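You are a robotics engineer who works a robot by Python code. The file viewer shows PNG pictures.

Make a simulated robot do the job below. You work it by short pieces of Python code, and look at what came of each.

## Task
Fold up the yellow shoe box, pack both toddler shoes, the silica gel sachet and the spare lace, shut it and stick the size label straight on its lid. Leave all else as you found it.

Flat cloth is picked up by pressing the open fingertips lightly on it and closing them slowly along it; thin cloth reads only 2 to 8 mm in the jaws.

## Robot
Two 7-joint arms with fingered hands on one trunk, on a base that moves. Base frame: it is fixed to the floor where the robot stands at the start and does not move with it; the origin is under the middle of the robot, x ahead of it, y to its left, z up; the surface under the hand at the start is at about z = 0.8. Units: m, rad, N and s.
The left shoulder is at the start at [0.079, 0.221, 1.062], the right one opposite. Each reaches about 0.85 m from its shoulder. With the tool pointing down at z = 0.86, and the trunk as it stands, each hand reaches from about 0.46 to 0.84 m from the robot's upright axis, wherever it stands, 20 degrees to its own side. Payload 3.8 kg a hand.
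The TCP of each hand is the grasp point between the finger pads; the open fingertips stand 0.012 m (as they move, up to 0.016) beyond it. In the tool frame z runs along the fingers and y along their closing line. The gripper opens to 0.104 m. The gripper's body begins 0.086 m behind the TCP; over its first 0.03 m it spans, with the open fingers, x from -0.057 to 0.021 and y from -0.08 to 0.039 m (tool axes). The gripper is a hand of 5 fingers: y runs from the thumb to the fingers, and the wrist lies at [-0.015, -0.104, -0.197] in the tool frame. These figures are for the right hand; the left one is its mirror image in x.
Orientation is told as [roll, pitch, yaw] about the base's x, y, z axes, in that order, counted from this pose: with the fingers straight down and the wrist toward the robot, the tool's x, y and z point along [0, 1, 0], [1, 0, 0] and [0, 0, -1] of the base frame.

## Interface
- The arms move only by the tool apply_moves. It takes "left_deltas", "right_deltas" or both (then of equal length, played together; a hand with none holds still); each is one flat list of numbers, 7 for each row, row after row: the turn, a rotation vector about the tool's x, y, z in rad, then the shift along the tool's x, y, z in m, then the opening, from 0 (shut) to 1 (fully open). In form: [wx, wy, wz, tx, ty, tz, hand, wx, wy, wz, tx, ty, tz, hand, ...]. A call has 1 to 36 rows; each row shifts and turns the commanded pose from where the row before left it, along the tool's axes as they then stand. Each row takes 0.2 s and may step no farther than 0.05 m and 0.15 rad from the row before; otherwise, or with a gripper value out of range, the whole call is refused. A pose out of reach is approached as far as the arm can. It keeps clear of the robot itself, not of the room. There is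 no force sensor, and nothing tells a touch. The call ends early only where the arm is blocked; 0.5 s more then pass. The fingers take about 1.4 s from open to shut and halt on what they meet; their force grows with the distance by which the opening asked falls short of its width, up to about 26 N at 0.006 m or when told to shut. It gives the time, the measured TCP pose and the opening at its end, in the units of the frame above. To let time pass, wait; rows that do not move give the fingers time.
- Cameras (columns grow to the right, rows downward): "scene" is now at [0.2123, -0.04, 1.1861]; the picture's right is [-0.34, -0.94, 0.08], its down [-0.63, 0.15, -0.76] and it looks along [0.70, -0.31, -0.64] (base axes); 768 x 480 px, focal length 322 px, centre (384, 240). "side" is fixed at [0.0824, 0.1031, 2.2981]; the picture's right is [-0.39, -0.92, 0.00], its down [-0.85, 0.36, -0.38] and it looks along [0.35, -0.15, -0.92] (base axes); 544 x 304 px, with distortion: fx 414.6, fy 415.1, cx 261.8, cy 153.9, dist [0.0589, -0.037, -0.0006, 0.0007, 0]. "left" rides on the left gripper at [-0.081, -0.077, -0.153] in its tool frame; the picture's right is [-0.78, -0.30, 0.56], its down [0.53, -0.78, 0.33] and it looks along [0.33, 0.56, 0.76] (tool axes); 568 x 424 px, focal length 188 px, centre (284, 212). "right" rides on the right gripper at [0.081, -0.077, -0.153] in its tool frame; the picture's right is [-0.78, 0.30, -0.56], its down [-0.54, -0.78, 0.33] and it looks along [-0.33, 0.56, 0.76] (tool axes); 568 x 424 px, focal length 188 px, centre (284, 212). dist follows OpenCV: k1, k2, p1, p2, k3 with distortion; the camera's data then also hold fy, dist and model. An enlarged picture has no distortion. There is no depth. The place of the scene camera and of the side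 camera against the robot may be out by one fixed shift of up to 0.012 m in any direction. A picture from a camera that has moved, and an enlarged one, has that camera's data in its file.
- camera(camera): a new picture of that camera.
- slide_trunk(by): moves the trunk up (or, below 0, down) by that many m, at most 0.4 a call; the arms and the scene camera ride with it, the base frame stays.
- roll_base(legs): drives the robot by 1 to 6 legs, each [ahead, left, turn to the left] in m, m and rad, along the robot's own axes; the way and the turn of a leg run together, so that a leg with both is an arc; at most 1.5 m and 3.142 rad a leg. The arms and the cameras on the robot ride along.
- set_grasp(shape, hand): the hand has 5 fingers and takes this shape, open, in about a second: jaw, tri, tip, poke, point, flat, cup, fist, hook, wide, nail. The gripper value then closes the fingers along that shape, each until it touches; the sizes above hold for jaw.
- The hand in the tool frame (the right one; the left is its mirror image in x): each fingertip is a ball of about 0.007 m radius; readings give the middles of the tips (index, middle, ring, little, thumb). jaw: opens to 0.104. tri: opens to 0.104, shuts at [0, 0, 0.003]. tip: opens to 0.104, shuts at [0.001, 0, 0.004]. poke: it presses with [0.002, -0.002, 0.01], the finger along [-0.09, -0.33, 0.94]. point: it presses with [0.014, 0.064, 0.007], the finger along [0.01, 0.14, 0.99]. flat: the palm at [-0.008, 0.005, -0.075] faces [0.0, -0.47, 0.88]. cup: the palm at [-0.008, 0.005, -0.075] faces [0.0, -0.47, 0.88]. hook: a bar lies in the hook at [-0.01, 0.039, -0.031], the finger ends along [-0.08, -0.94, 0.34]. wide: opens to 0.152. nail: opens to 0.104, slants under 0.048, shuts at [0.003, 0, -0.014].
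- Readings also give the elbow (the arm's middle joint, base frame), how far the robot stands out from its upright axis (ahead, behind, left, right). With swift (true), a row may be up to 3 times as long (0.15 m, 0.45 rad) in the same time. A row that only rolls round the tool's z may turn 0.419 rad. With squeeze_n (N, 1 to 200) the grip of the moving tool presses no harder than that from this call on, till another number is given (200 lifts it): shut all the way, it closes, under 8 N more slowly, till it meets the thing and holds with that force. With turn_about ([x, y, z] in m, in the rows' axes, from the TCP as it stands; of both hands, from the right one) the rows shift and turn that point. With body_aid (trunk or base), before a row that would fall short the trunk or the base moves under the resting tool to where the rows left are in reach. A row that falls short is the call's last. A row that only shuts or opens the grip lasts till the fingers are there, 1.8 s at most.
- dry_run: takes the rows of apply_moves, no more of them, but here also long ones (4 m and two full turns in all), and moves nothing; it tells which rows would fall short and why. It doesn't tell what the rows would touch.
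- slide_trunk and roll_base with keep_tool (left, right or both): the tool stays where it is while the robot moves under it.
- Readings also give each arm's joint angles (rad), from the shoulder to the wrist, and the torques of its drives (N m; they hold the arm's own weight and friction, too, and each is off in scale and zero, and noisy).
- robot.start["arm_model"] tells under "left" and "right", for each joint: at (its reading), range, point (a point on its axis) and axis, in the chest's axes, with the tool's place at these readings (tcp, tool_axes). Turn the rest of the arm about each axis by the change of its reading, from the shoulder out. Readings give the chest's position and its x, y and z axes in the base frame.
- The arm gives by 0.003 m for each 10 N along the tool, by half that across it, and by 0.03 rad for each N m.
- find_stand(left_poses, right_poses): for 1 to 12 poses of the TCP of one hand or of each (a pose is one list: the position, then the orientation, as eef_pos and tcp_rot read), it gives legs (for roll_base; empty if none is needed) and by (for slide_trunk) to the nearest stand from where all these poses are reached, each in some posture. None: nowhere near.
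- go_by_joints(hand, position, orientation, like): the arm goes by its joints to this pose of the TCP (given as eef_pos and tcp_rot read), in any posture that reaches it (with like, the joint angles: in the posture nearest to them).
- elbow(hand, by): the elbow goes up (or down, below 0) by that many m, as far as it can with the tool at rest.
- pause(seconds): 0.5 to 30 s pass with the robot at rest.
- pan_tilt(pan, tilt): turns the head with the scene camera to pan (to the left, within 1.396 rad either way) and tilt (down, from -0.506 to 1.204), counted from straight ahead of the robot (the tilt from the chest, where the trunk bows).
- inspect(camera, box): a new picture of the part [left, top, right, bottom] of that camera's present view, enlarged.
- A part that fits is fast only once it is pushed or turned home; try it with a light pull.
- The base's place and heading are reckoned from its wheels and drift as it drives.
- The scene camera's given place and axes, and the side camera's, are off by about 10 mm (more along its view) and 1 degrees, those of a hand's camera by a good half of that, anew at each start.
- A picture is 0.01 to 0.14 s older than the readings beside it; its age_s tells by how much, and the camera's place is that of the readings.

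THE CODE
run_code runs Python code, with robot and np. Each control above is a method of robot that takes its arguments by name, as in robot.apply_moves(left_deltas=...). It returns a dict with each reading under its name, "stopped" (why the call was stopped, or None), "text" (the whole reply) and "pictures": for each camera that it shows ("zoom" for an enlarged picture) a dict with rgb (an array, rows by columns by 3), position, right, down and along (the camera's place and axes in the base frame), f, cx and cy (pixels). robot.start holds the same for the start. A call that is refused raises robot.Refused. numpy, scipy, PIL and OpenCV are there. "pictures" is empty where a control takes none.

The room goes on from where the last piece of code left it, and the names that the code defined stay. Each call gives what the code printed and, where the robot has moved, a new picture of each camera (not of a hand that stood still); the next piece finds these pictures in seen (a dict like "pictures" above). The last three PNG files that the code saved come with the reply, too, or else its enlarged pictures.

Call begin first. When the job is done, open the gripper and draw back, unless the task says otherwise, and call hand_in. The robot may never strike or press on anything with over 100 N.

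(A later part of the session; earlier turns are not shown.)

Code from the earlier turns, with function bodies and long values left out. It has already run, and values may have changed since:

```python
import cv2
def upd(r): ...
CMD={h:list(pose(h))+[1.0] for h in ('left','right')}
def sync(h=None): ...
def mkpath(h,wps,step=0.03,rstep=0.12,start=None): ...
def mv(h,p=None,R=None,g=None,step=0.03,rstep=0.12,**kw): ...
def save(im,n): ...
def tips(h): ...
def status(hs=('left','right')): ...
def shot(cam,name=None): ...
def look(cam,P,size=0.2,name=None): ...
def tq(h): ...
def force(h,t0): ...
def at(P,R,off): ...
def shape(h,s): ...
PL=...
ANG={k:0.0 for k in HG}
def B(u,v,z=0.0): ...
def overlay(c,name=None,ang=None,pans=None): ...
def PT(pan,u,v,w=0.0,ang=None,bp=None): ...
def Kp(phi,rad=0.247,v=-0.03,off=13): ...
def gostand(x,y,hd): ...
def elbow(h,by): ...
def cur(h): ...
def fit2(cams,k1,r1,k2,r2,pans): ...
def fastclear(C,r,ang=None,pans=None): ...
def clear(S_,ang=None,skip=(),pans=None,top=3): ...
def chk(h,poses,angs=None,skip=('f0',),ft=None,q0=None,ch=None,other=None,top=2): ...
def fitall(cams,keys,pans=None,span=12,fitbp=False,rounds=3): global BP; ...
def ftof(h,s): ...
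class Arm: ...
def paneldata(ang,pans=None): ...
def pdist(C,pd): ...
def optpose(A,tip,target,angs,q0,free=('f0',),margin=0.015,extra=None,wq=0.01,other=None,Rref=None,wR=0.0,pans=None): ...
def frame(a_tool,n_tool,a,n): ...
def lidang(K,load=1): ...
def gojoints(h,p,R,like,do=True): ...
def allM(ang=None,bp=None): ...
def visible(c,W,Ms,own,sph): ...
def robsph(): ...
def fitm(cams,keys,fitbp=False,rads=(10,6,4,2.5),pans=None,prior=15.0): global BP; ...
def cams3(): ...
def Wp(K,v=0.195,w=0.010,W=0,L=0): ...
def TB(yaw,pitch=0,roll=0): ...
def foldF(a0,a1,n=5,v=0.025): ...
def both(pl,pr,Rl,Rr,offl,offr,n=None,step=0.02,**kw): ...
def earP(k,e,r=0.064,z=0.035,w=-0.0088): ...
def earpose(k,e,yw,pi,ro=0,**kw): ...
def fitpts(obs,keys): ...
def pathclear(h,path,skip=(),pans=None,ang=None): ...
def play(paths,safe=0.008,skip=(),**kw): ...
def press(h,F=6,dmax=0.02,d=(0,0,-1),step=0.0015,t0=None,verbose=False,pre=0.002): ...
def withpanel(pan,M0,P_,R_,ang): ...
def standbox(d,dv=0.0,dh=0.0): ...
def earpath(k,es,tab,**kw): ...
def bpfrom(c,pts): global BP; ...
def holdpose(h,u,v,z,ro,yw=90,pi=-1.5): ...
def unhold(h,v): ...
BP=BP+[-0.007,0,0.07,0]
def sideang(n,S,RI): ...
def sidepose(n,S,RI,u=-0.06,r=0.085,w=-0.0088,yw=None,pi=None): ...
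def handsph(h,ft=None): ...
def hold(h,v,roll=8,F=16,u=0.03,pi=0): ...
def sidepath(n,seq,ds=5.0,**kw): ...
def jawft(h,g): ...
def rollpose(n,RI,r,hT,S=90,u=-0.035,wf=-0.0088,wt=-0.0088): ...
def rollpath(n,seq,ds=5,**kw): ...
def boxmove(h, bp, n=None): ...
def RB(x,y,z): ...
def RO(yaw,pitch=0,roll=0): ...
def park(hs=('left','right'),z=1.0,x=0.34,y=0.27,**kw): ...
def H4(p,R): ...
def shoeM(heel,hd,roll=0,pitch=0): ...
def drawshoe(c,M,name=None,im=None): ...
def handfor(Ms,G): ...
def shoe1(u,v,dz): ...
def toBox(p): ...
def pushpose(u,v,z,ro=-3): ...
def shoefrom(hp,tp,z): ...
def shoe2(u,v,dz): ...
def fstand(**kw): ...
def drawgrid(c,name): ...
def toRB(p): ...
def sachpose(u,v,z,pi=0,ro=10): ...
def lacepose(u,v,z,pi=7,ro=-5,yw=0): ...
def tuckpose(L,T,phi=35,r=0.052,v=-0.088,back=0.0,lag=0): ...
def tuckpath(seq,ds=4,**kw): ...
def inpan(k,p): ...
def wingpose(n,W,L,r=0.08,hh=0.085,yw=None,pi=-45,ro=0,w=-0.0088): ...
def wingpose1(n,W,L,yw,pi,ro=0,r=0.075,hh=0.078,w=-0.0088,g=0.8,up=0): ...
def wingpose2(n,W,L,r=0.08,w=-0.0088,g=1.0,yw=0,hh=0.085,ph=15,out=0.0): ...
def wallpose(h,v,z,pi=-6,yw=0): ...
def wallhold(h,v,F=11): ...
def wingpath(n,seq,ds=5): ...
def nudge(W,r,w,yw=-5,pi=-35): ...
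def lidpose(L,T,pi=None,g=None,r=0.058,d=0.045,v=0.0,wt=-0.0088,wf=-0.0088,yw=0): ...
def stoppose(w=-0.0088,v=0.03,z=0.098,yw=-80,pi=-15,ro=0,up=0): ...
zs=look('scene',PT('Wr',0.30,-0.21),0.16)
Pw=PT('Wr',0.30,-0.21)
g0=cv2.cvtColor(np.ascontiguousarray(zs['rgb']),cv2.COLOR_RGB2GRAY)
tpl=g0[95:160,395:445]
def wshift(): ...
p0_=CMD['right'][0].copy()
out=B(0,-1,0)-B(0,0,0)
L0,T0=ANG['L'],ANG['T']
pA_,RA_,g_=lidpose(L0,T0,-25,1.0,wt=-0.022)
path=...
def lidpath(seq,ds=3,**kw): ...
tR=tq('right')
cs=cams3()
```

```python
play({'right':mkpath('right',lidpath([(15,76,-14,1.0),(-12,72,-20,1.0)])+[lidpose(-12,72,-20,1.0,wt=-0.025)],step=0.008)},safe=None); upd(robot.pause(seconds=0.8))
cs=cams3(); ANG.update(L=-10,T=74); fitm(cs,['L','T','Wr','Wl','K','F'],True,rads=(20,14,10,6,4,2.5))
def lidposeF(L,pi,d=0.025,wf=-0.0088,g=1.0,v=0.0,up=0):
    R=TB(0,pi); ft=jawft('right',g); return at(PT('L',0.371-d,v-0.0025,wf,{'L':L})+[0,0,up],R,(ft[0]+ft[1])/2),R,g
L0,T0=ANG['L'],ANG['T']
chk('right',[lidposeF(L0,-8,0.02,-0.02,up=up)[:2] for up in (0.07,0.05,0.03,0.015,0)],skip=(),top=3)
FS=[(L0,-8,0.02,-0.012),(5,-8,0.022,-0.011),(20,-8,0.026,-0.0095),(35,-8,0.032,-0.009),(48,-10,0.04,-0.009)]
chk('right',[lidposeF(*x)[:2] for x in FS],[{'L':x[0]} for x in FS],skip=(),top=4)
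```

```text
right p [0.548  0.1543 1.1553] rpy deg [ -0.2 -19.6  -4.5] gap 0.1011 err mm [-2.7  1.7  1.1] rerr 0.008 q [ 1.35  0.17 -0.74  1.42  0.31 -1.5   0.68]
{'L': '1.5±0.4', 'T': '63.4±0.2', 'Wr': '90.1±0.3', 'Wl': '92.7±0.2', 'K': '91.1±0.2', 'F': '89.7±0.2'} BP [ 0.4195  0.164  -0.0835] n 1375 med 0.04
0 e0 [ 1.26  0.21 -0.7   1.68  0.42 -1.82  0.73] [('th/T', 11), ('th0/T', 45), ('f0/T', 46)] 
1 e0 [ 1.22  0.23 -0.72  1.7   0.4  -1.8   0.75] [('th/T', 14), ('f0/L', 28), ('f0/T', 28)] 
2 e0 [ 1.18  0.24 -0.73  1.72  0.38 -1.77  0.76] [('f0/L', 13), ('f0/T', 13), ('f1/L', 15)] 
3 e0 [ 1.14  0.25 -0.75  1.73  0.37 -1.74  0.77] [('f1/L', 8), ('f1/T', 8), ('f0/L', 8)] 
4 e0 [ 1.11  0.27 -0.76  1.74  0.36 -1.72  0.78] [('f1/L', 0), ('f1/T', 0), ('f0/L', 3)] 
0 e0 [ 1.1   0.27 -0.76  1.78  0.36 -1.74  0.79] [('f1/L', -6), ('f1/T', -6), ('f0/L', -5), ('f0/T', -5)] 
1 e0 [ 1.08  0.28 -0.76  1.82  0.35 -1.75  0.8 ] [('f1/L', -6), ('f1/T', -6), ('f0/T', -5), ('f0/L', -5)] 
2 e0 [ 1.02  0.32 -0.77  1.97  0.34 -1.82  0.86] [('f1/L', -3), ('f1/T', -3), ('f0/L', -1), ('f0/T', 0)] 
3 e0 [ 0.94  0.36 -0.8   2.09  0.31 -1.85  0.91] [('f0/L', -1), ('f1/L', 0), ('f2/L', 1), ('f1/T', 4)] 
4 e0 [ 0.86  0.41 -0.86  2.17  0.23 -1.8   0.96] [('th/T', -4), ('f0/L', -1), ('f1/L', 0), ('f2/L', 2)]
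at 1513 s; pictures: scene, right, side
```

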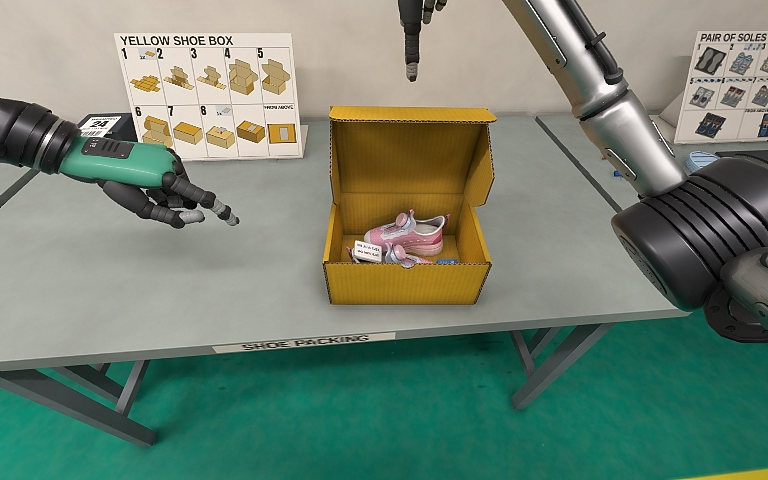

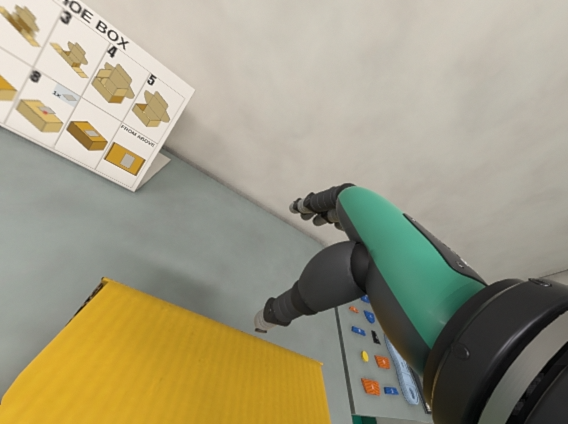

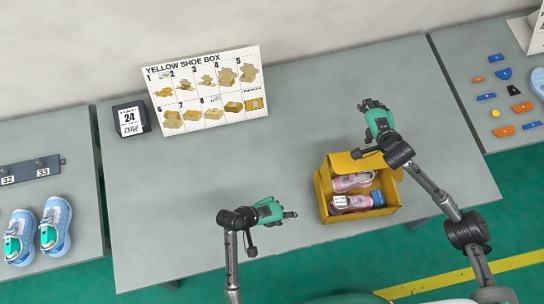

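```python
import inspect as _ins
status()
print(BP, ANG)
```

```text
left p [0.3617 0.474  0.9883] rpy deg [ -0.3  -9.9 -80. ] gap 0.0001 err mm [-0.9  1.7  0.3] rerr 0.0 q [ 0.49  0.73  0.06  1.79  1.54 -1.72 -0.88]
right p [0.5478 0.1544 1.1552] rpy deg [ -0.2 -19.7  -4.5] gap 0.1011 err mm [-2.9  1.8  1. ] rerr 0.007 q [ 1.35  0.17 -0.74  1.42  0.31 -1.5   0.68]
[ 0.4195  0.164  -0.0835  0.8012] {'F': 89.71579997707303, 'K': 91.14800046795307, 'L': 1.5430303957028726, 'T': 63.40008807339417, 'Fl': 90.29027012776258, 'Kl': 89.99073988526278, 'Wl': 92.7028701461876, 'Sl': 90.25036169564066, 'Rl': 90.0, 'Il': 90.0, 'Fr': 89.51631342446676, 'Kr': 92.3732046974046, 'Wr': 90.10753490254034, 'Sr': 89.57294711759222, 'Rr': 90.0, 'Ir': 90.0}
at 1513 s; pictures: none, as the robot has not moved
```

```python
cs=[shot('scene'),shot('right'),shot('left'),shot('side')]
fitm(cs[:3],['F','K','L','T','Wl','Wr'],True,(4,2.5))
overlay(cs[0],'a.png'); overlay(cs[1],'b.png'); overlay(cs[2],'c.png')
print(PL)
```

```text
{'F': '89.7±0.2', 'K': '91.1±0.2', 'L': '1.6±0.4', 'T': '63.2±0.2', 'Wl': '92.8±0.2', 'Wr': '90.1±0.3'} BP [ 0.4195  0.164  -0.0838] n 1379 med 0.02
{'base': [(-0.0865, -0.128), (-0.0865, 0.128), (0.0865, 0.128), (0.0865, -0.128)], 'F': [(-0.0865, -0.125), (-0.2016, -0.125), (-0.2016, 0.125), (-0.0865, 0.125)], 'K': [(0.0865, -0.125), (0.2016, -0.125), (0.2016, 0.125), (0.0865, 0.125)], 'L': [(0.2016, -0.1175), (0.371, -0.1175), (0.371, 0.1175), (0.2016, 0.1175)], 'T': [(0.371, -0.1125), (0.43, -0.1125), (0.445, -0.106), (0.4516, -0.092), (0.4516, 0.092), (0.445, 0.106), (0.43, 0.1125), (0.371, 0.1125)], 'Fl': [(-0.0895, 0.125), (-0.0895, 0.204), (-0.093, 0.2075), (-0.184, 0.2075), (-0.196, 0.183), (-0.2, 0.125)], 'Kl': [(0.0895, 0.125), (0.0895, 0.204), (0.093, 0.2075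), (0.184, 0.2075), (0.196, 0.183), (0.2, 0.125)], 'Wl': [(0.204, 0.1175), (0.207, 0.14), (0.216, 0.16), (0.23, 0.18), (0.248, 0.2), (0.275, 0.223), (0.327, 0.223), (0.364, 0.1175)], 'Sl': [(-0.088, 0.128), (-0.088, 0.244), (0.088, 0.244), (0.088, 0.128)], 'Rl': [(-0.084, 0.244), (-0.084, 0.25), (0.084, 0.25), (0.084, 0.244)], 'Il': [(-0.084, 0.25), (-0.081, 0.3636), (0.081, 0.3636), (0.084, 0.25)], 'Fr': [(-0.0895, -0.125), (-0.0895, -0.204), (-0.093, -0.2075), (-0.184, -0.2075), (-0.196, -0.183), (-0.2, -0.125)], 'Kr': [(0.0895, -0.125), (0.0895, -0.204), (0.093, -0.2075), (0.184, -0.2075), (0.196, -0.183), (0.2, -0.125)], 'Wr': [(0.204, -0.1175), (0.207, -0.14), (0.216, -0.16), (0.23, -0.18), (0.248, -0.2), (0.275, -0.223), (0.327, -0.223), (0.364, -0.1175)], 'Sr': [(-0.088, -0.128), (-0.088, -0.244), (0.088, -0.244), (0.088, -0.128)], 'Rr': [(-0.084, -0.244), (-0.084, -0.25), (0.084, -0.25), (0.084, -0.244)], 'Ir': [(-0.084, -0.25), (-0.081, -0.3636), (0.081, -0.3636), (0.084, -0.25)]}
at 1513 s; pictures: a.png, b.png, c.png
```

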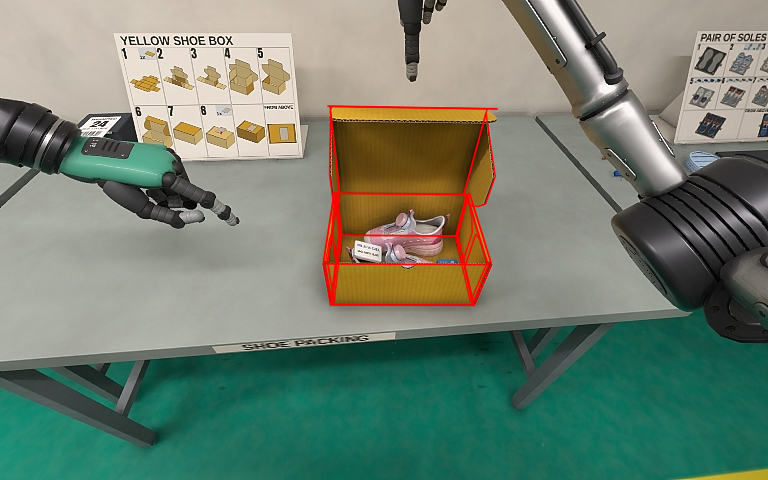

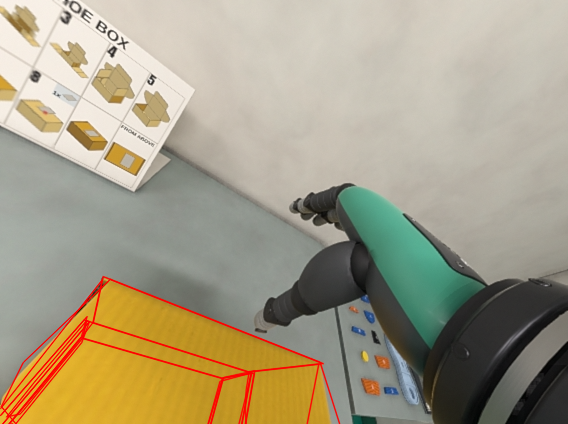

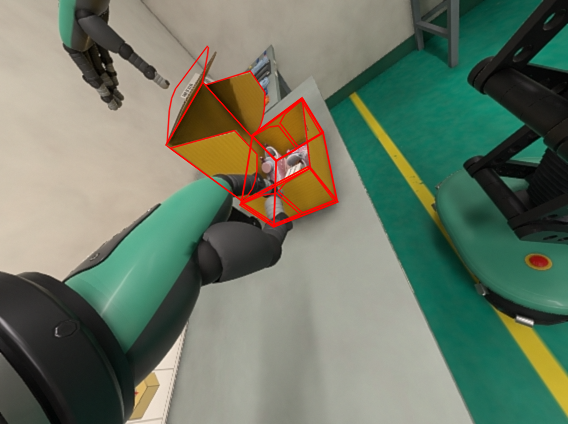

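```python
L0=ANG['L']
sync('right')
w=[lidposeF(L0,-8,0.02,-0.02,up=u) for u in (0.07,0.035,0.0)]
print([np.round(x[0],3) for x in w])
chk('right',[(x[0],x[1]) for x in w],ft=jawft('right',1.0),skip=())
path=mkpath('right',[w[0],w[1]+(0.012,),w[2]+(0.012,)],step=0.02)
print(pathclear('right',path,()))
```

```text
[array([0.458, 0.161, 1.131]), array([0.458, 0.161, 1.096]), array([0.458, 0.161, 1.061])]
0 e0 [ 1.26  0.21 -0.7   1.68  0.42 -1.82  0.73] [('th/T', 12), ('f1/T', 46)] 
1 e0 [ 1.19  0.24 -0.73  1.72  0.39 -1.77  0.76] [('f0/L', 17), ('f0/T', 17)] 
2 e0 [ 1.11  0.27 -0.76  1.74  0.36 -1.72  0.78] [('f1/L', 0), ('f1/T', 0)] 
((np.float64(-0.004628635456054736), np.str_('th'), 3), [22, 12, 2, -4, 11, 12, 15, 15, 10, 5, 0])
at 1513 s; pictures: none, as the robot has not moved
```

```python
w0=lidposeF(L0,-8,0.02,-0.02,up=0.098)
path=mkpath('right',[w0,w[0],w[1]+(0.012,),lidposeF(L0,-8,0.02,-0.022,up=0)+(0.012,)],step=0.02)
print(pathclear('right',path,()))
play({'right':path},safe=-0.001)
status()
cs=cams3(); fitm(cs,['F','K','L','T','Wl','Wr'],True,(6,4,2.5))
overlay(cs[0],'a.png'); overlay(cs[1],'b.png'); overlay(cs[2],'c.png')
```

```text
((np.float64(0.0021333732155483353), np.str_('f1'), 12), [27, 22, 17, 16, 26, 16, 11, 12, 15, 15, 11, 7, 2])
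right p [0.4599 0.1618 1.0608] rpy deg [ 0.2 -8.4 -4.6] gap 0.1015 err mm [ 0.1  1.2 -0.6] rerr 0.008 q [ 1.15  0.3  -0.8   1.74  0.4  -1.69  0.82]
left p [0.3613 0.4738 0.9886] rpy deg [ -0.3  -9.9 -80. ] gap 0.0001 err mm [-1.3  1.5  0.6] rerr 0.0 q [ 0.49  0.72  0.06  1.79  1.54 -1.72 -0.88]
right p [0.4599 0.1618 1.0608] rpy deg [ 0.2 -8.4 -4.6] gap 0.1015 err mm [ 0.1  1.2 -0.6] rerr 0.008 q [ 1.15  0.3  -0.8   1.74  0.4  -1.69  0.82]
{'F': '90.1±0.1', 'K': '91.4±0.1', 'L': '1.0±0.2', 'T': '63.1±0.2', 'Wl': '92.8±0.1', 'Wr': '90.4±0.3'} BP [ 0.4195  0.164  -0.0852] n 1813 med 0.27
at 1516 s; pictures: scene, right, side, a.png, b.png, c.png
```

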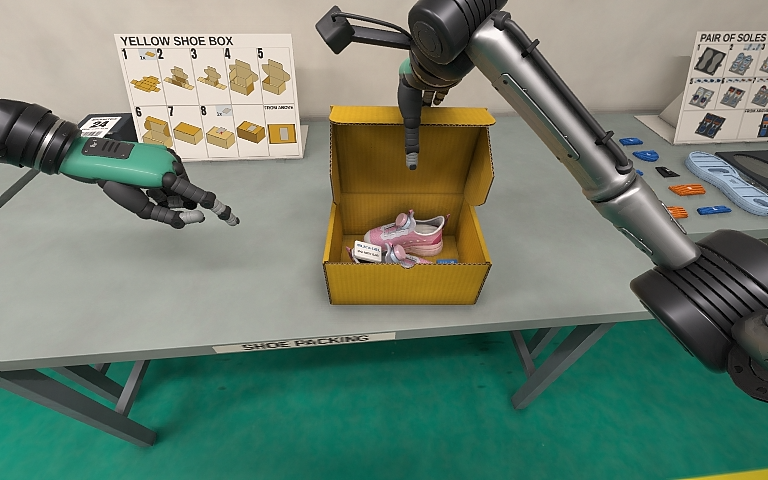

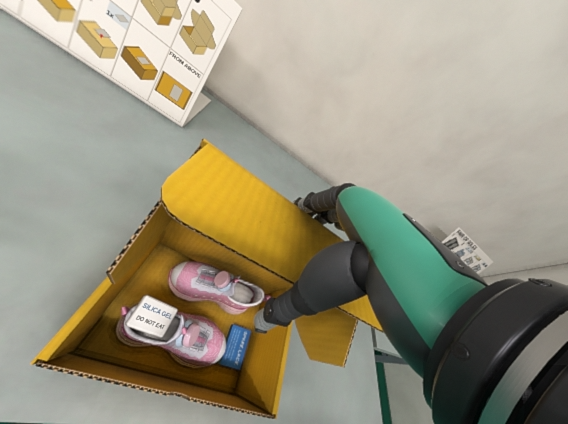

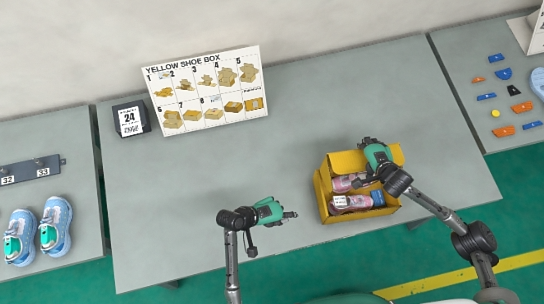

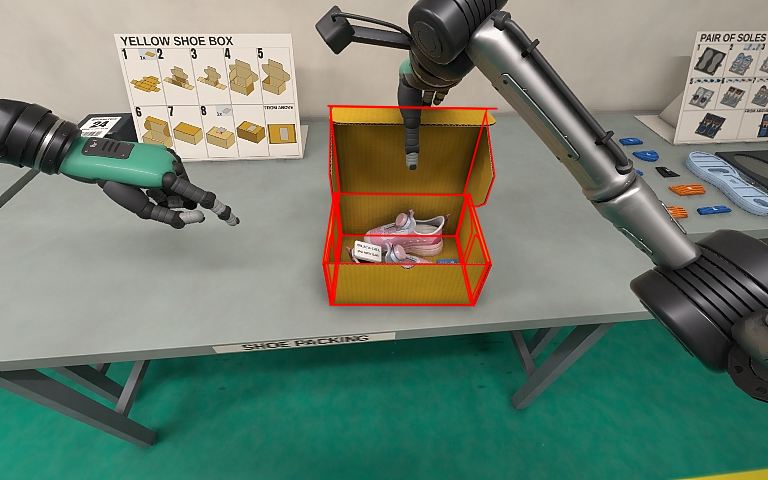

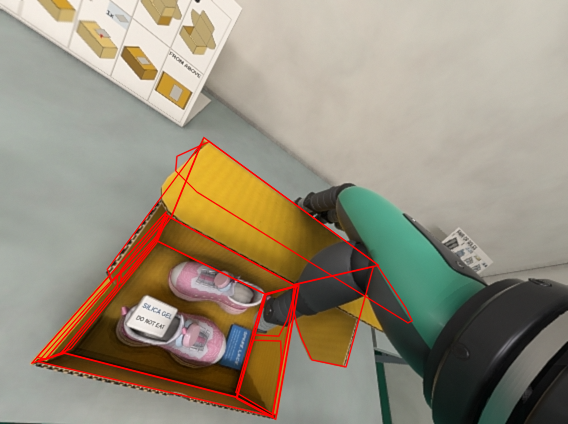

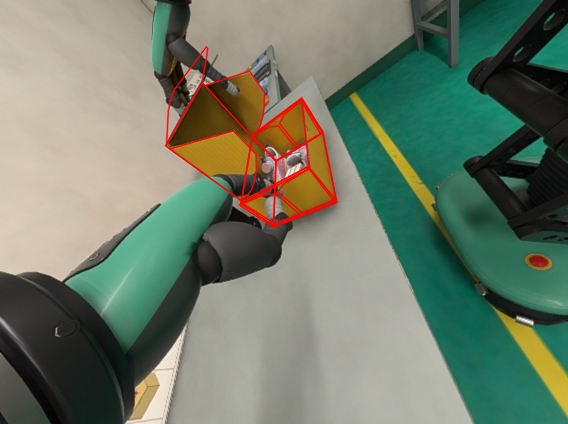

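```python
ANG['T']=76
fitm(cs,['F','K','L','T','Wl','Wr'],True,(8,6,4,2.5))
overlay(cs[1],'b.png')
def fpath(FS,ds=2.5):
    out=[]
    for a,b in zip(FS[:-1],FS[1:]):
        a=np.array(a,float);b=np.array(b,float); m=max(1,int(np.ceil(abs(b[0]-a[0])/ds)),int(np.ceil(abs(b[3]-a[3])/0.005)))
        for t in np.linspace(0,1,m+1)[1:]: out.append(lidposeF(*(a+(b-a)*t)))
    return out
t0=tq('right') if True else None
print(t0)
```

```text
{'F': '90.2±0.1', 'K': '91.3±0.1', 'L': '1.3±0.2', 'T': '77.6±0.2', 'Wl': '92.7±0.1', 'Wr': '90.4±0.2'} BP [ 0.4195  0.164  -0.0851] n 1845 med 0.29
[12.75  0.18  3.89  3.06 -0.33  0.52  0.02]
at 1516 s; pictures: b.png
```

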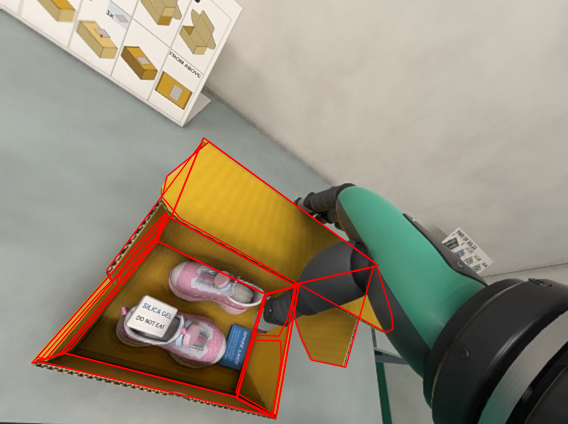

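```python
FS=[(1.3,-8,0.02,-0.022),(1.3,-8,0.02,-0.012),(5,-8,0.022,-0.011),(13,-8,0.024,-0.010)]
path=fpath(FS)
play({'right':path},safe=None)
upd(robot.pause(seconds=0.5))
print(force('right',t0))
ANG['L']=13
cs=cams3(); fitm(cs,['F','K','L','T','Wl','Wr'],True,(8,6,4,2.5))
overlay(cs[1],'b.png')
look('scene',B(0.05,0,0.15),0.4,'a.png'); look('left',B(0.05,0.12,0.13),0.25,'c.png')
```

```text
right p [0.4208 0.1632 1.0534] rpy deg [ 0.1 -8.3 -4.6] gap 0.1034 err mm [ 2.2 -0.9 -1. ] rerr 0.006 q [ 1.08  0.34 -0.81  1.9   0.39 -1.77  0.87]
[ 1.3161  0.1028 -0.7561]
{'F': '90.8±0.1', 'K': '90.9±0.2', 'L': '15.6±0.3', 'T': '69.0±0.2', 'Wl': '92.5±0.2', 'Wr': '90.4±0.3'} BP [ 0.4191  0.164  -0.0848] n 1596 med 0.05
at 1518 s; pictures: scene, right, side, b.png, a.png, c.png
```

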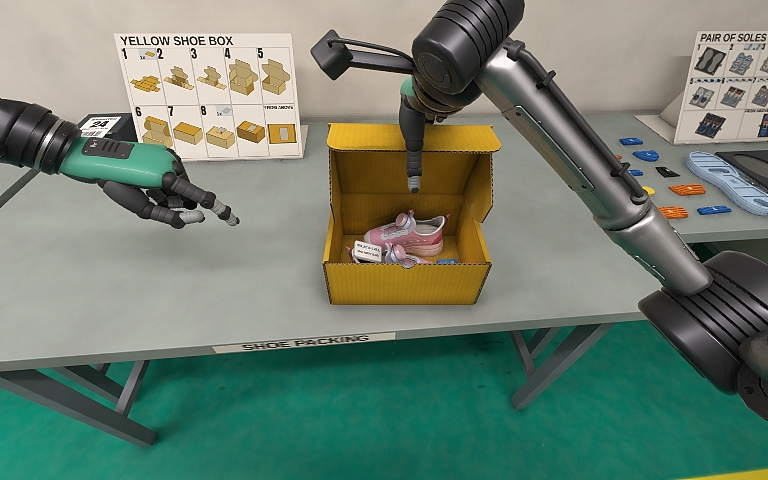

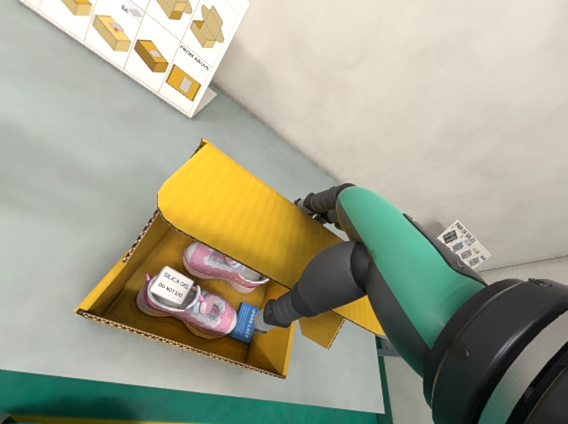

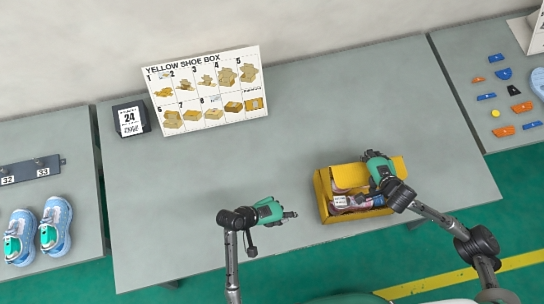

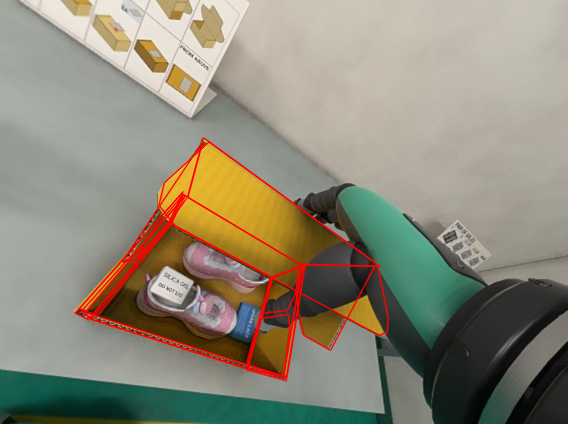

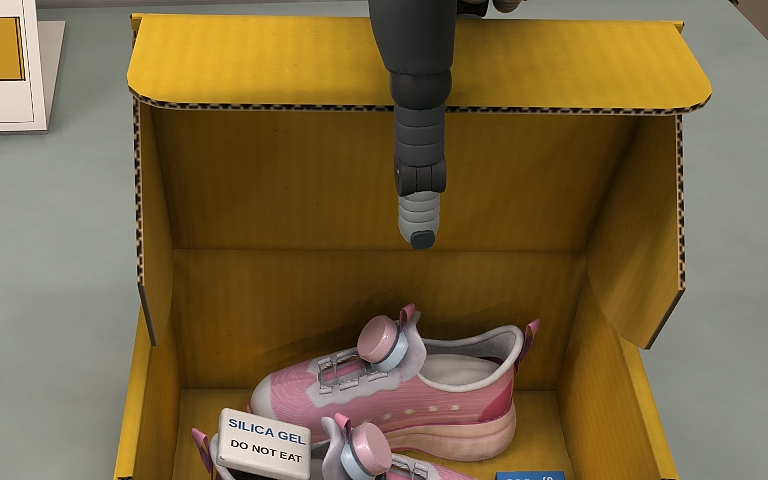

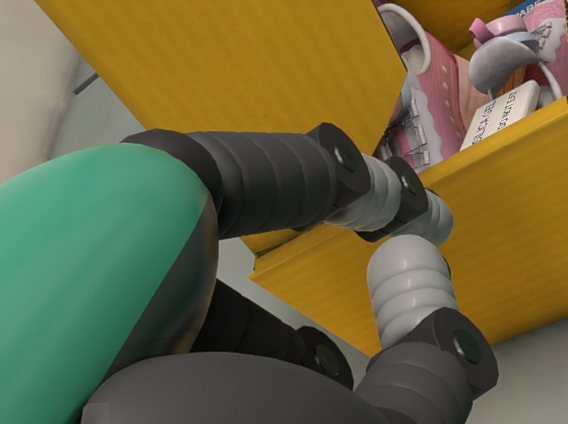

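```python
FS=[(13,-8,0.024,-0.010),(20,-8,0.026,-0.0095),(26,-8,0.028,-0.009)]
play({'right':fpath(FS)},safe=None)
upd(robot.pause(seconds=0.5))
print(force('right',t0))
ANG['L']=28; ANG['T']=65
cs=cams3(); fitm(cs,['F','K','L','T','Wl','Wr'],True,(8,6,4,2.5))
overlay(cs[1],'b.png')
look('scene',B(0.02,0,0.15),0.4,'a.png'); look('left',B(0.02,0.12,0.16),0.3,'c.png')
```

```text
right p [0.3914 0.166  1.0409] rpy deg [ 0.1 -8.4 -4.8] gap 0.104 err mm [ 1.9 -0.6 -0.4] rerr 0.007 q [ 1.03  0.38 -0.84  2.02  0.38 -1.8   0.93]
[ 1.5911  0.4648 -0.7748]
{'F': '90.8±0.1', 'K': '90.3±0.2', 'L': '27.2±0.3', 'T': '67.9±0.3', 'Wl': '92.2±0.2', 'Wr': '90.3±0.3'} BP [ 0.4187  0.1643 -0.082 ] n 1381 med 0.1
at 1521 s; pictures: scene, right, side, b.png, a.png, c.png
```

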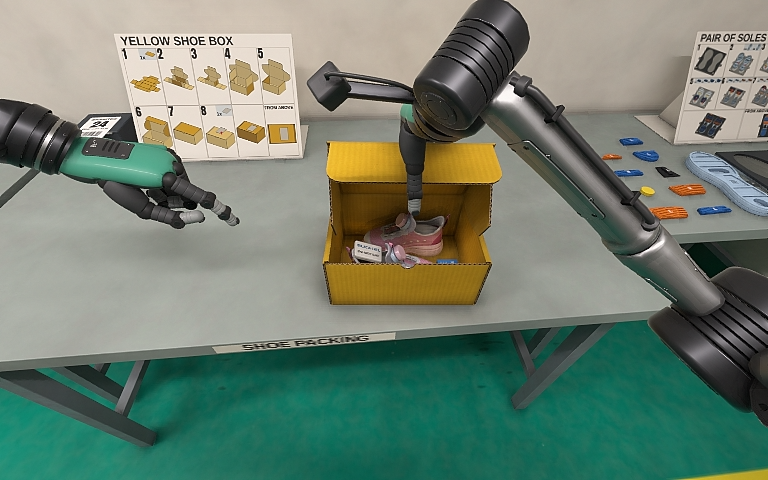

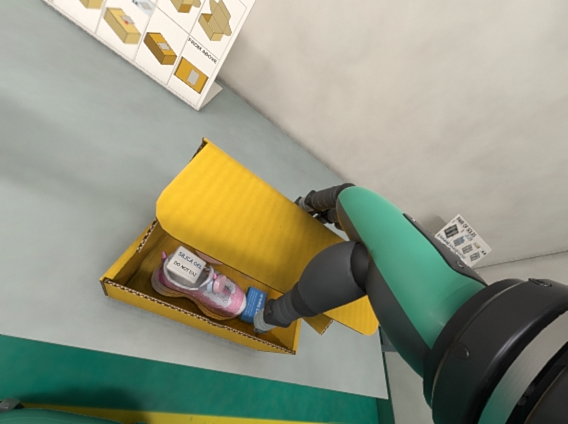

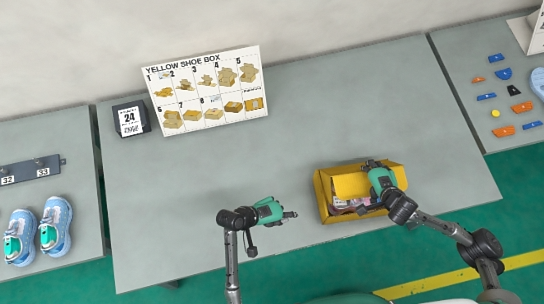

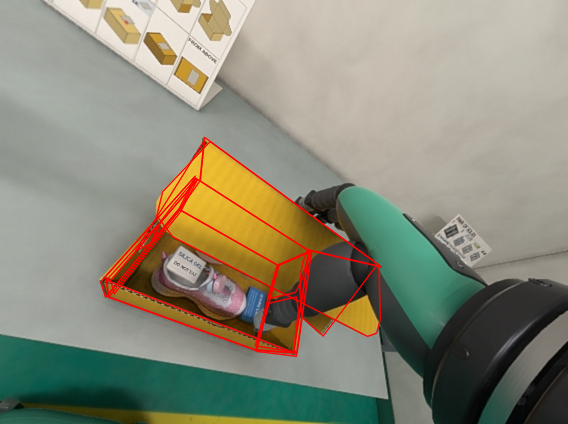

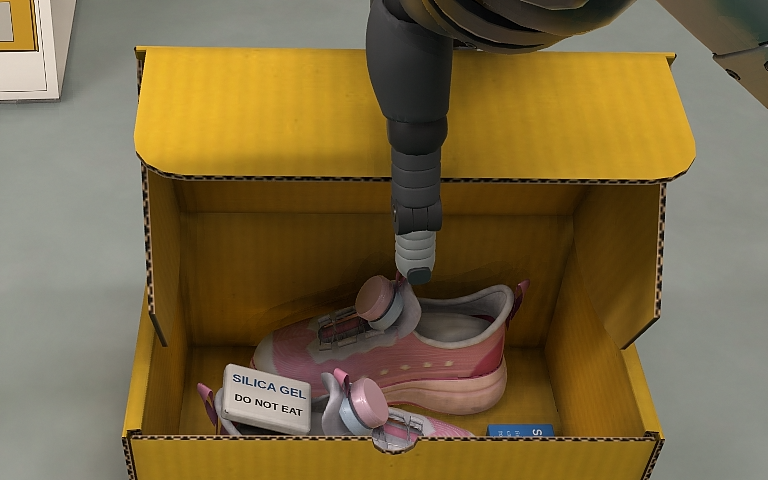

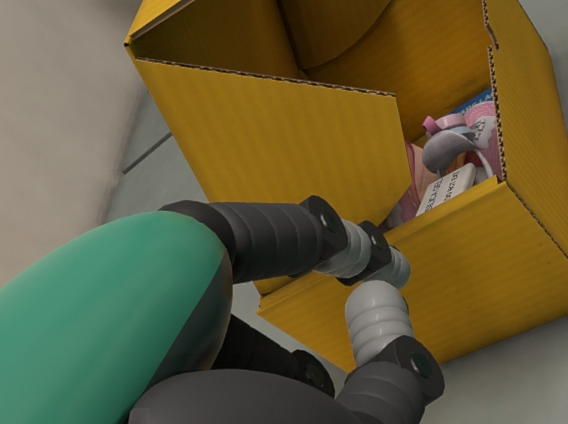

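```python
FS=[(26,-8,0.028,-0.009),(35,-8,0.032,-0.009),(45,-9,0.038,-0.009)]
play({'right':fpath(FS)},safe=None)
upd(robot.pause(seconds=0.5))
print(force('right',t0))
ANG['L']=46; ANG['T']=65
cs=cams3(); fitm(cs,['F','K','L','T','Wl','Wr'],True,(8,6,4,2.5))
overlay(cs[1],'b.png')
look('scene',B(0.0,0,0.15),0.4,'a.png'); c=look('left',B(-0.03,0.06,0.2),0.35); overlay(c,'c.png')
print([np.round(inpan('L',t),4) for t in tips('right')],np.round(inpan('T',tips('right')[4]),4))
```

```text
right p [0.3603 0.1696 1.0077] rpy deg [ 0.3 -9.5 -4.8] gap 0.1012 err mm [ 1.2  0.4 -1.2] rerr 0.01 q [ 0.93  0.44 -0.88  2.15  0.31 -1.8   1.  ]
[0.7028 0.5229 0.4372]
{'F': '90.3±0.2', 'K': '90.5±0.1', 'L': '47.7±0.2', 'T': '68.4±0.5', 'Wl': '90.4±0.5', 'Wr': '89.9±0.6'} BP [ 0.4178  0.1643 -0.0822] n 1042 med 0.08
[array([ 0.3348,  0.0061, -0.0087]), array([ 0.3292, -0.0101, -0.0166]), array([ 0.3317, -0.0263, -0.0186]), array([ 0.3485, -0.0428, -0.0291]), array([0.4055, 0.0007, 0.0744])] [ 0.4528  0.0007 -0.0046]
at 1523 s; pictures: scene, right, side, b.png, a.png, c.png
```

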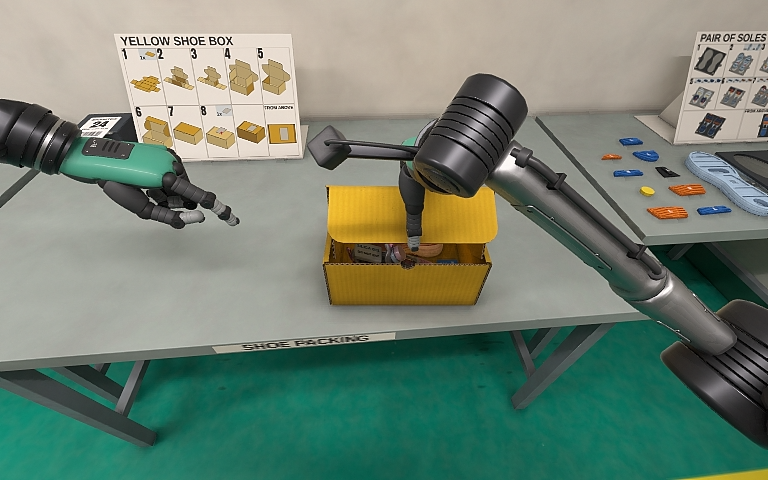

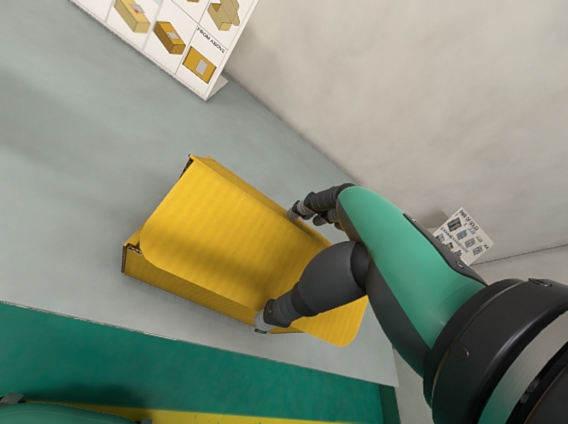

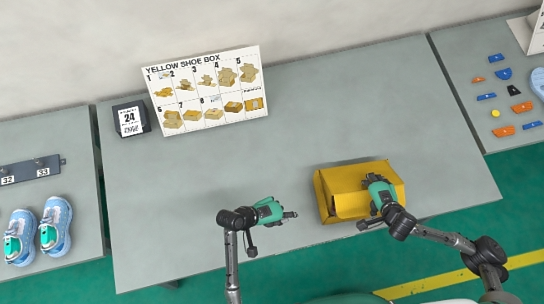

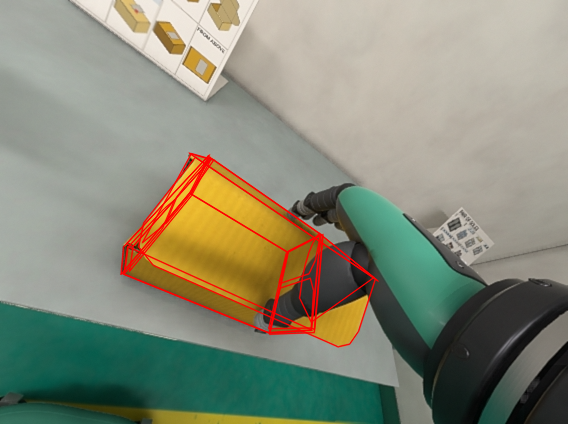

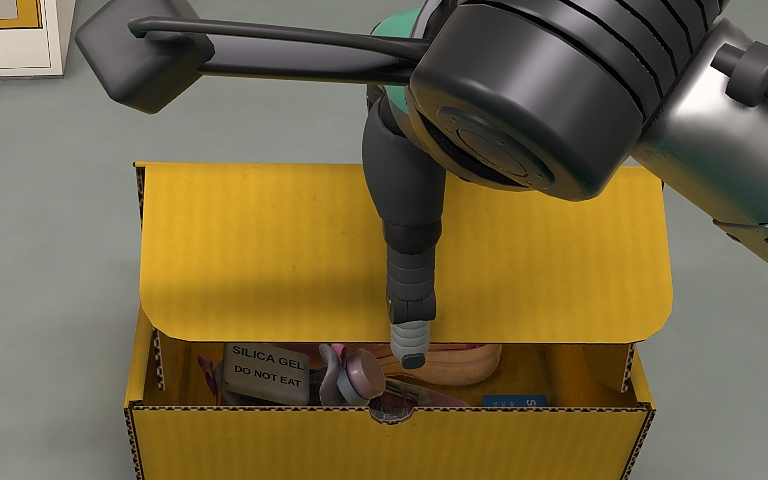

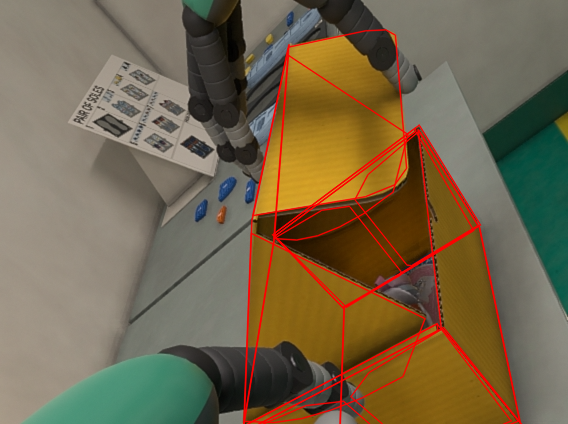

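```python
save(c,'c.png')
for L_ in (40,44):
    ANG['L']=L_; ANG['T']=68
    fitm(cs,['F','K','L','T'],True,(6,4,2.5))
overlay(c,'b.png',pans=['L','T','F','K','Wl']); overlay(cs[0],'a.png',pans=['L','T','F','K','Wl'])
```

```text
Traceback (most recent call last):
  File "code241", line 1, in <module>
    save(c,'c.png')
    ~~~~^^^^^^^^^^^
  File "code7", line 62, in save
    def save(im,n): Image.fromarray(im).save(n)
                    ~~~~~~~~~~~~~~~^^^^
AttributeError: 'dict' object has no attribute '__array_interface__'
at 1523 s; pictures: none, as the robot has not moved
```

```python
save(c['rgb'],'c.png')
for L_ in (40,44):
    ANG['L']=L_; ANG['T']=68
    fitm(cs,['F','K','L','T'],True,(6,4,2.5))
overlay(c,'b.png',pans=['L','T','F','K','Wl']); overlay(cs[0],'a.png',pans=['L','T','F','K','Wl'])
```

```text
{'F': '90.2±0.1', 'K': '90.5±0.3', 'L': '40.1±0.4', 'T': '72.3±1.0'} BP [ 0.4178  0.1644 -0.0854] n 917 med 0.22
{'F': '90.1±0.2', 'K': '91.4±0.3', 'L': '44.1±0.4', 'T': '76.2±0.8'} BP [ 0.4178  0.1643 -0.084 ] n 878 med 0.11
at 1523 s; pictures: c.png, b.png, a.png
```

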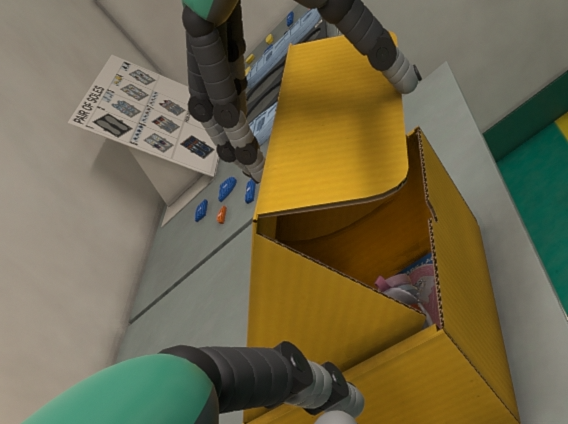

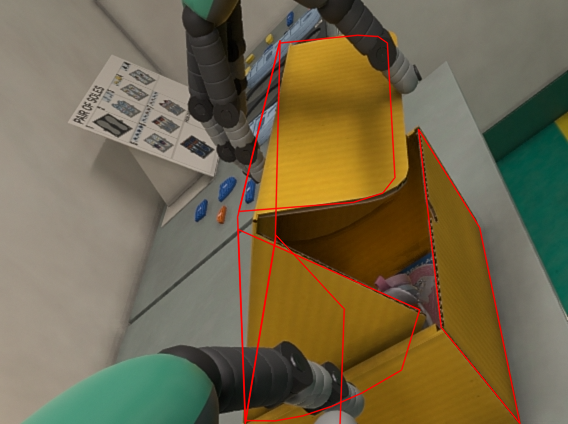

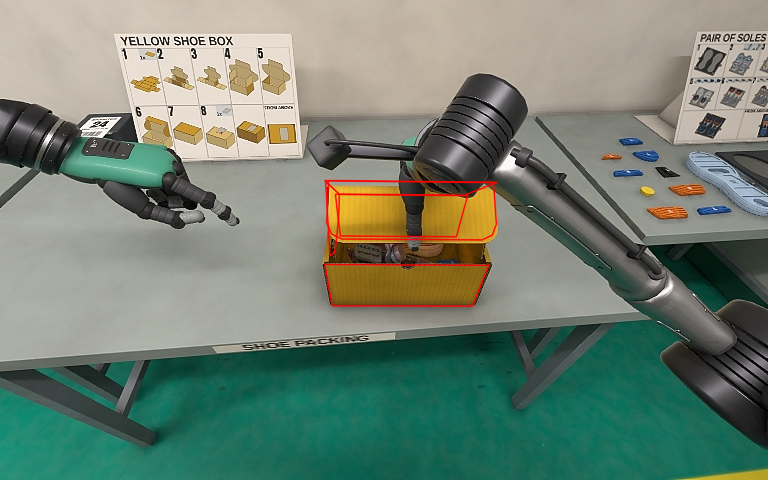

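```python
ANG.update(L=47.7,T=68.4); fitm(cs,['F','K','L','T'],True,(4,2.5))
w=[lidpose(47.5,68,r=0.078,d=0.04,wt=-0.0095),lidpose(47.5,69,r=0.068,d=0.043),lidpose(47.5,72,r=0.058),lidpose(48,82)]
for p,R,g in w: print(np.round(p,4),np.round(g,2),np.round(np.degrees(np.arcsin(-R[0,2])),1))
print(CMD['right'][0])
chk('right',[(x[0],x[1]) for x in w]+[lidpose(*x)[:2] for x in [(53,95),(58,109),(68,104)]],skip=('f0','f1','th'))
```

```text
{'F': '90.2±0.2', 'K': '90.7±0.1', 'L': '47.8±0.2', 'T': '68.7±0.6'} BP [ 0.4178  0.1643 -0.0834] n 1029 med 0.14
[0.3575 0.1689 1.0072] 0.91 -2.3
[0.3637 0.1683 1.0077] 0.84 0.0
[0.3696 0.1677 1.0081] 0.76 1.8
[0.371  0.1676 1.0026] 0.72 -4.5
[0.3591 0.1692 1.0089]
0 e0 [ 0.96  0.39 -0.84  2.07  0.41 -1.86  0.97] [('f2/L', 3), ('f3/L', 16)] 
1 e0 [ 0.98  0.37 -0.83  2.02  0.45 -1.87  0.94] [('f2/L', 6), ('f3/L', 19)] 
2 e0 [ 0.99  0.36 -0.82  1.98  0.48 -1.88  0.93] [('f2/L', 9), ('f3/L', 22)] 
3 e0 [ 0.96  0.4  -0.86  2.05  0.38 -1.81  0.96] [('f2/L', 10), ('f3/L', 22)] 
4 e0 [ 0.86  0.5  -0.97  2.18  0.13 -1.66  1.05] [('f2/L', 4), ('th0/T', 9)] 
5 e0 [ 0.78  0.58 -1.1   2.24 -0.21 -1.51  1.18] [('f2/L', -1), ('th0/T', 0)] 
6 e0 [ 0.7   0.62 -1.2   2.23 -0.45 -1.43  1.3 ] [('f2/T', -9), ('f3/T', -8)]
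at 1523 s; pictures: none, as the robot has not moved
```

```python
w=[lidpose(47.5,68,r=0.078,d=0.04,wt=-0.0095),lidpose(47.5,71,r=0.070,d=0.043),lidpose(47.5,76,r=0.062),lidpose(48,85)]
path=mkpath('right',[x+(0.004,) for x in w],step=0.004,rstep=0.04)
print(len(path))
play({'right':path},safe=None)
upd(robot.pause(seconds=1.0)); status(['right'])
print(force('right',t0))
ANG['L']=48; ANG['T']=85
cs=cams3(); fitm(cs,['F','K','L','T'],True,(8,6,4,2.5))
look('scene',B(0.0,0,0.15),0.4,'a.png'); c=look('left',B(-0.03,0.06,0.2),0.35); overlay(c,'c.png',pans=['L','T','F'])
print([np.round(inpan('L',t),4) for t in tips('right')[:2]],np.round(inpan('T',tips('right')[4]),4))
```

```text
9
right p [0.3719 0.1684 1.0007] rpy deg [ 0.  -6.2 -4.9] gap 0.0801 err mm [ 0.   0.9 -0.6] rerr 0.002 q [ 0.95  0.41 -0.87  2.07  0.35 -1.79  0.96]
right p [0.3729 0.1675 1.0006] rpy deg [-0.1 -6.6 -4.9] gap 0.0671 err mm [ 1.1 -0.  -0.7] rerr 0.008 q [ 0.94  0.41 -0.87  2.07  0.34 -1.78  0.96]
[ 0.891   0.3579 -0.8806]
{'F': '90.0±0.2', 'K': '90.3±0.2', 'L': '50.7±0.2', 'T': '83.6±0.4'} BP [ 0.4185  0.1642 -0.0819] n 1044 med 0.04
[array([ 0.3275,  0.0055, -0.0069]), array([ 0.3259, -0.0111, -0.0106])] [ 0.4189 -0.0003 -0.0071]
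at 1527 s; pictures: scene, right, side, a.png, c.png
```

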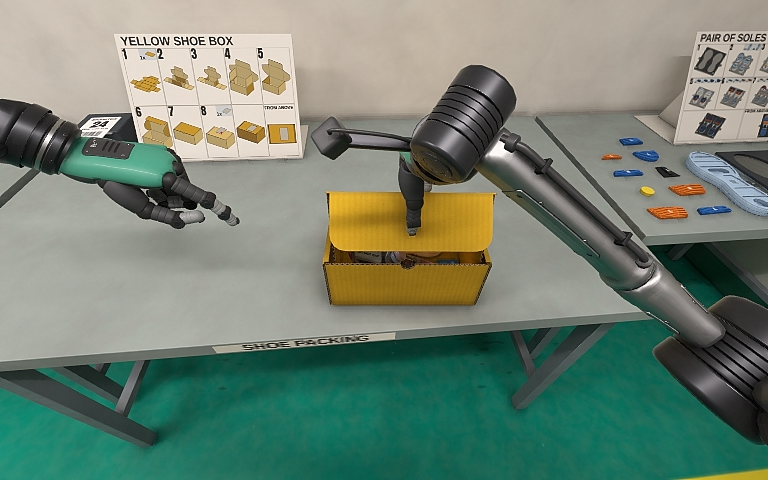

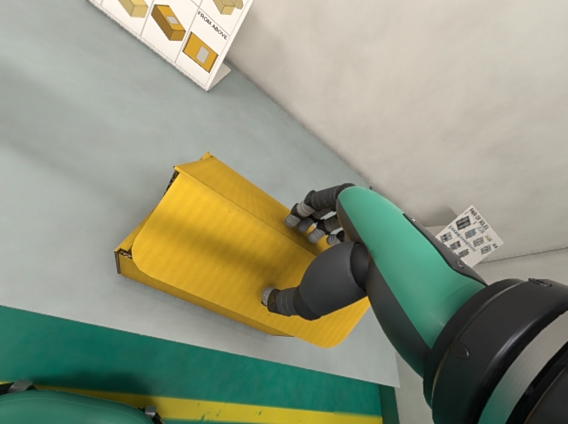

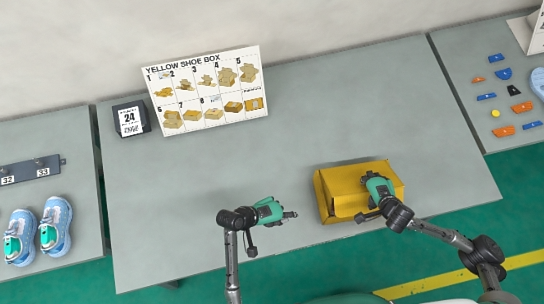

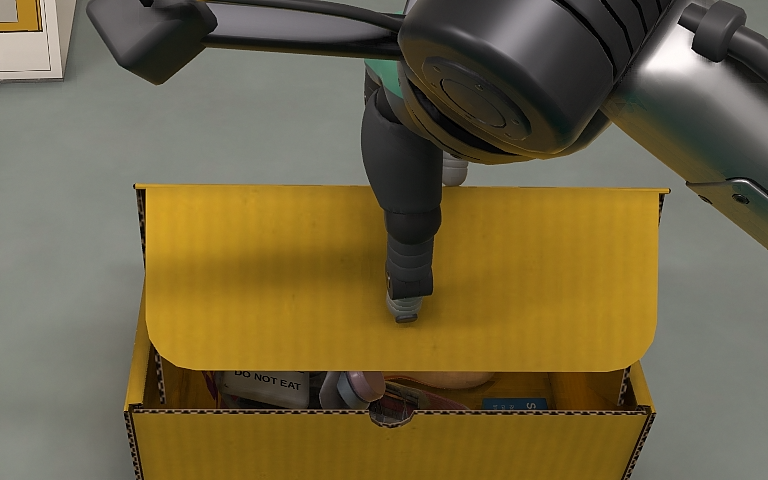

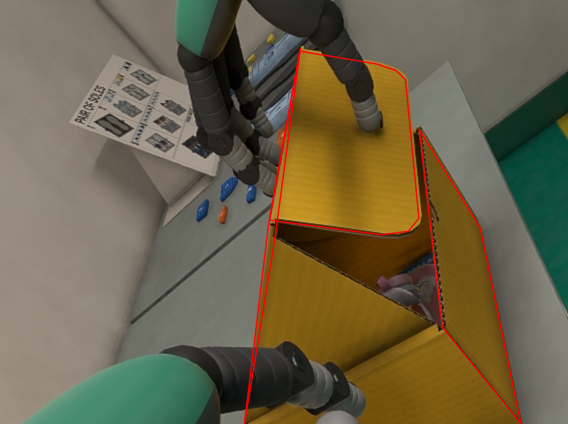

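```python
def tipuz():
    return np.round(toBox(PT('T',0.4516,0,0)),4)
print(tipuz())
path=lidpath([(48,85),(51,95),(54,104)],ds=2.5)
print(len(path))
play({'right':path},safe=None)
upd(robot.pause(seconds=1.0)); status(['right'])
print(force('right',t0))
ANG['L']=56.5; ANG['T']=102
cs=cams3(); fitm(cs,['F','K','L','T'],True,(8,6,4,2.5))
look('scene',B(0.0,0,0.15),0.4,'a.png'); c=look('left',B(-0.03,0.06,0.17),0.3); overlay(c,'c.png',pans=['L','T','F'])
print([np.round(inpan('L',t),4) for t in tips('right')[:2]],np.round(inpan('T',tips('right')[4]),4),tipuz())
```

```text
[-0.1033  0.      0.1665]
8
right p [0.373  0.1691 0.9823] rpy deg [  0.1 -23.2  -4.9] gap 0.0625 err mm [0.3 1.9 0.1] rerr 0.004 q [ 0.83  0.53 -1.01  2.2  -0.01 -1.59  1.09]
right p [0.3727 0.1694 0.9824] rpy deg [ -0.1 -23.1  -4.9] gap 0.0652 err mm [0.1 2.2 0.2] rerr 0.005 q [ 0.83  0.53 -1.01  2.2  -0.01 -1.59  1.09]
[ 0.5281  1.6085 -1.8848]
{'F': '89.7±0.1', 'K': '90.1±0.1', 'L': '55.9±0.2', 'T': '91.2±0.4'} BP [ 0.4205  0.1642 -0.0881] n 966 med 0.09
[array([ 0.3257,  0.0072, -0.0095]), array([ 0.3265, -0.0098, -0.01  ])] [ 0.4261  0.0007 -0.    ] [-0.0979  0.      0.1433]
at 1530 s; pictures: scene, right, side, a.png, c.png
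```

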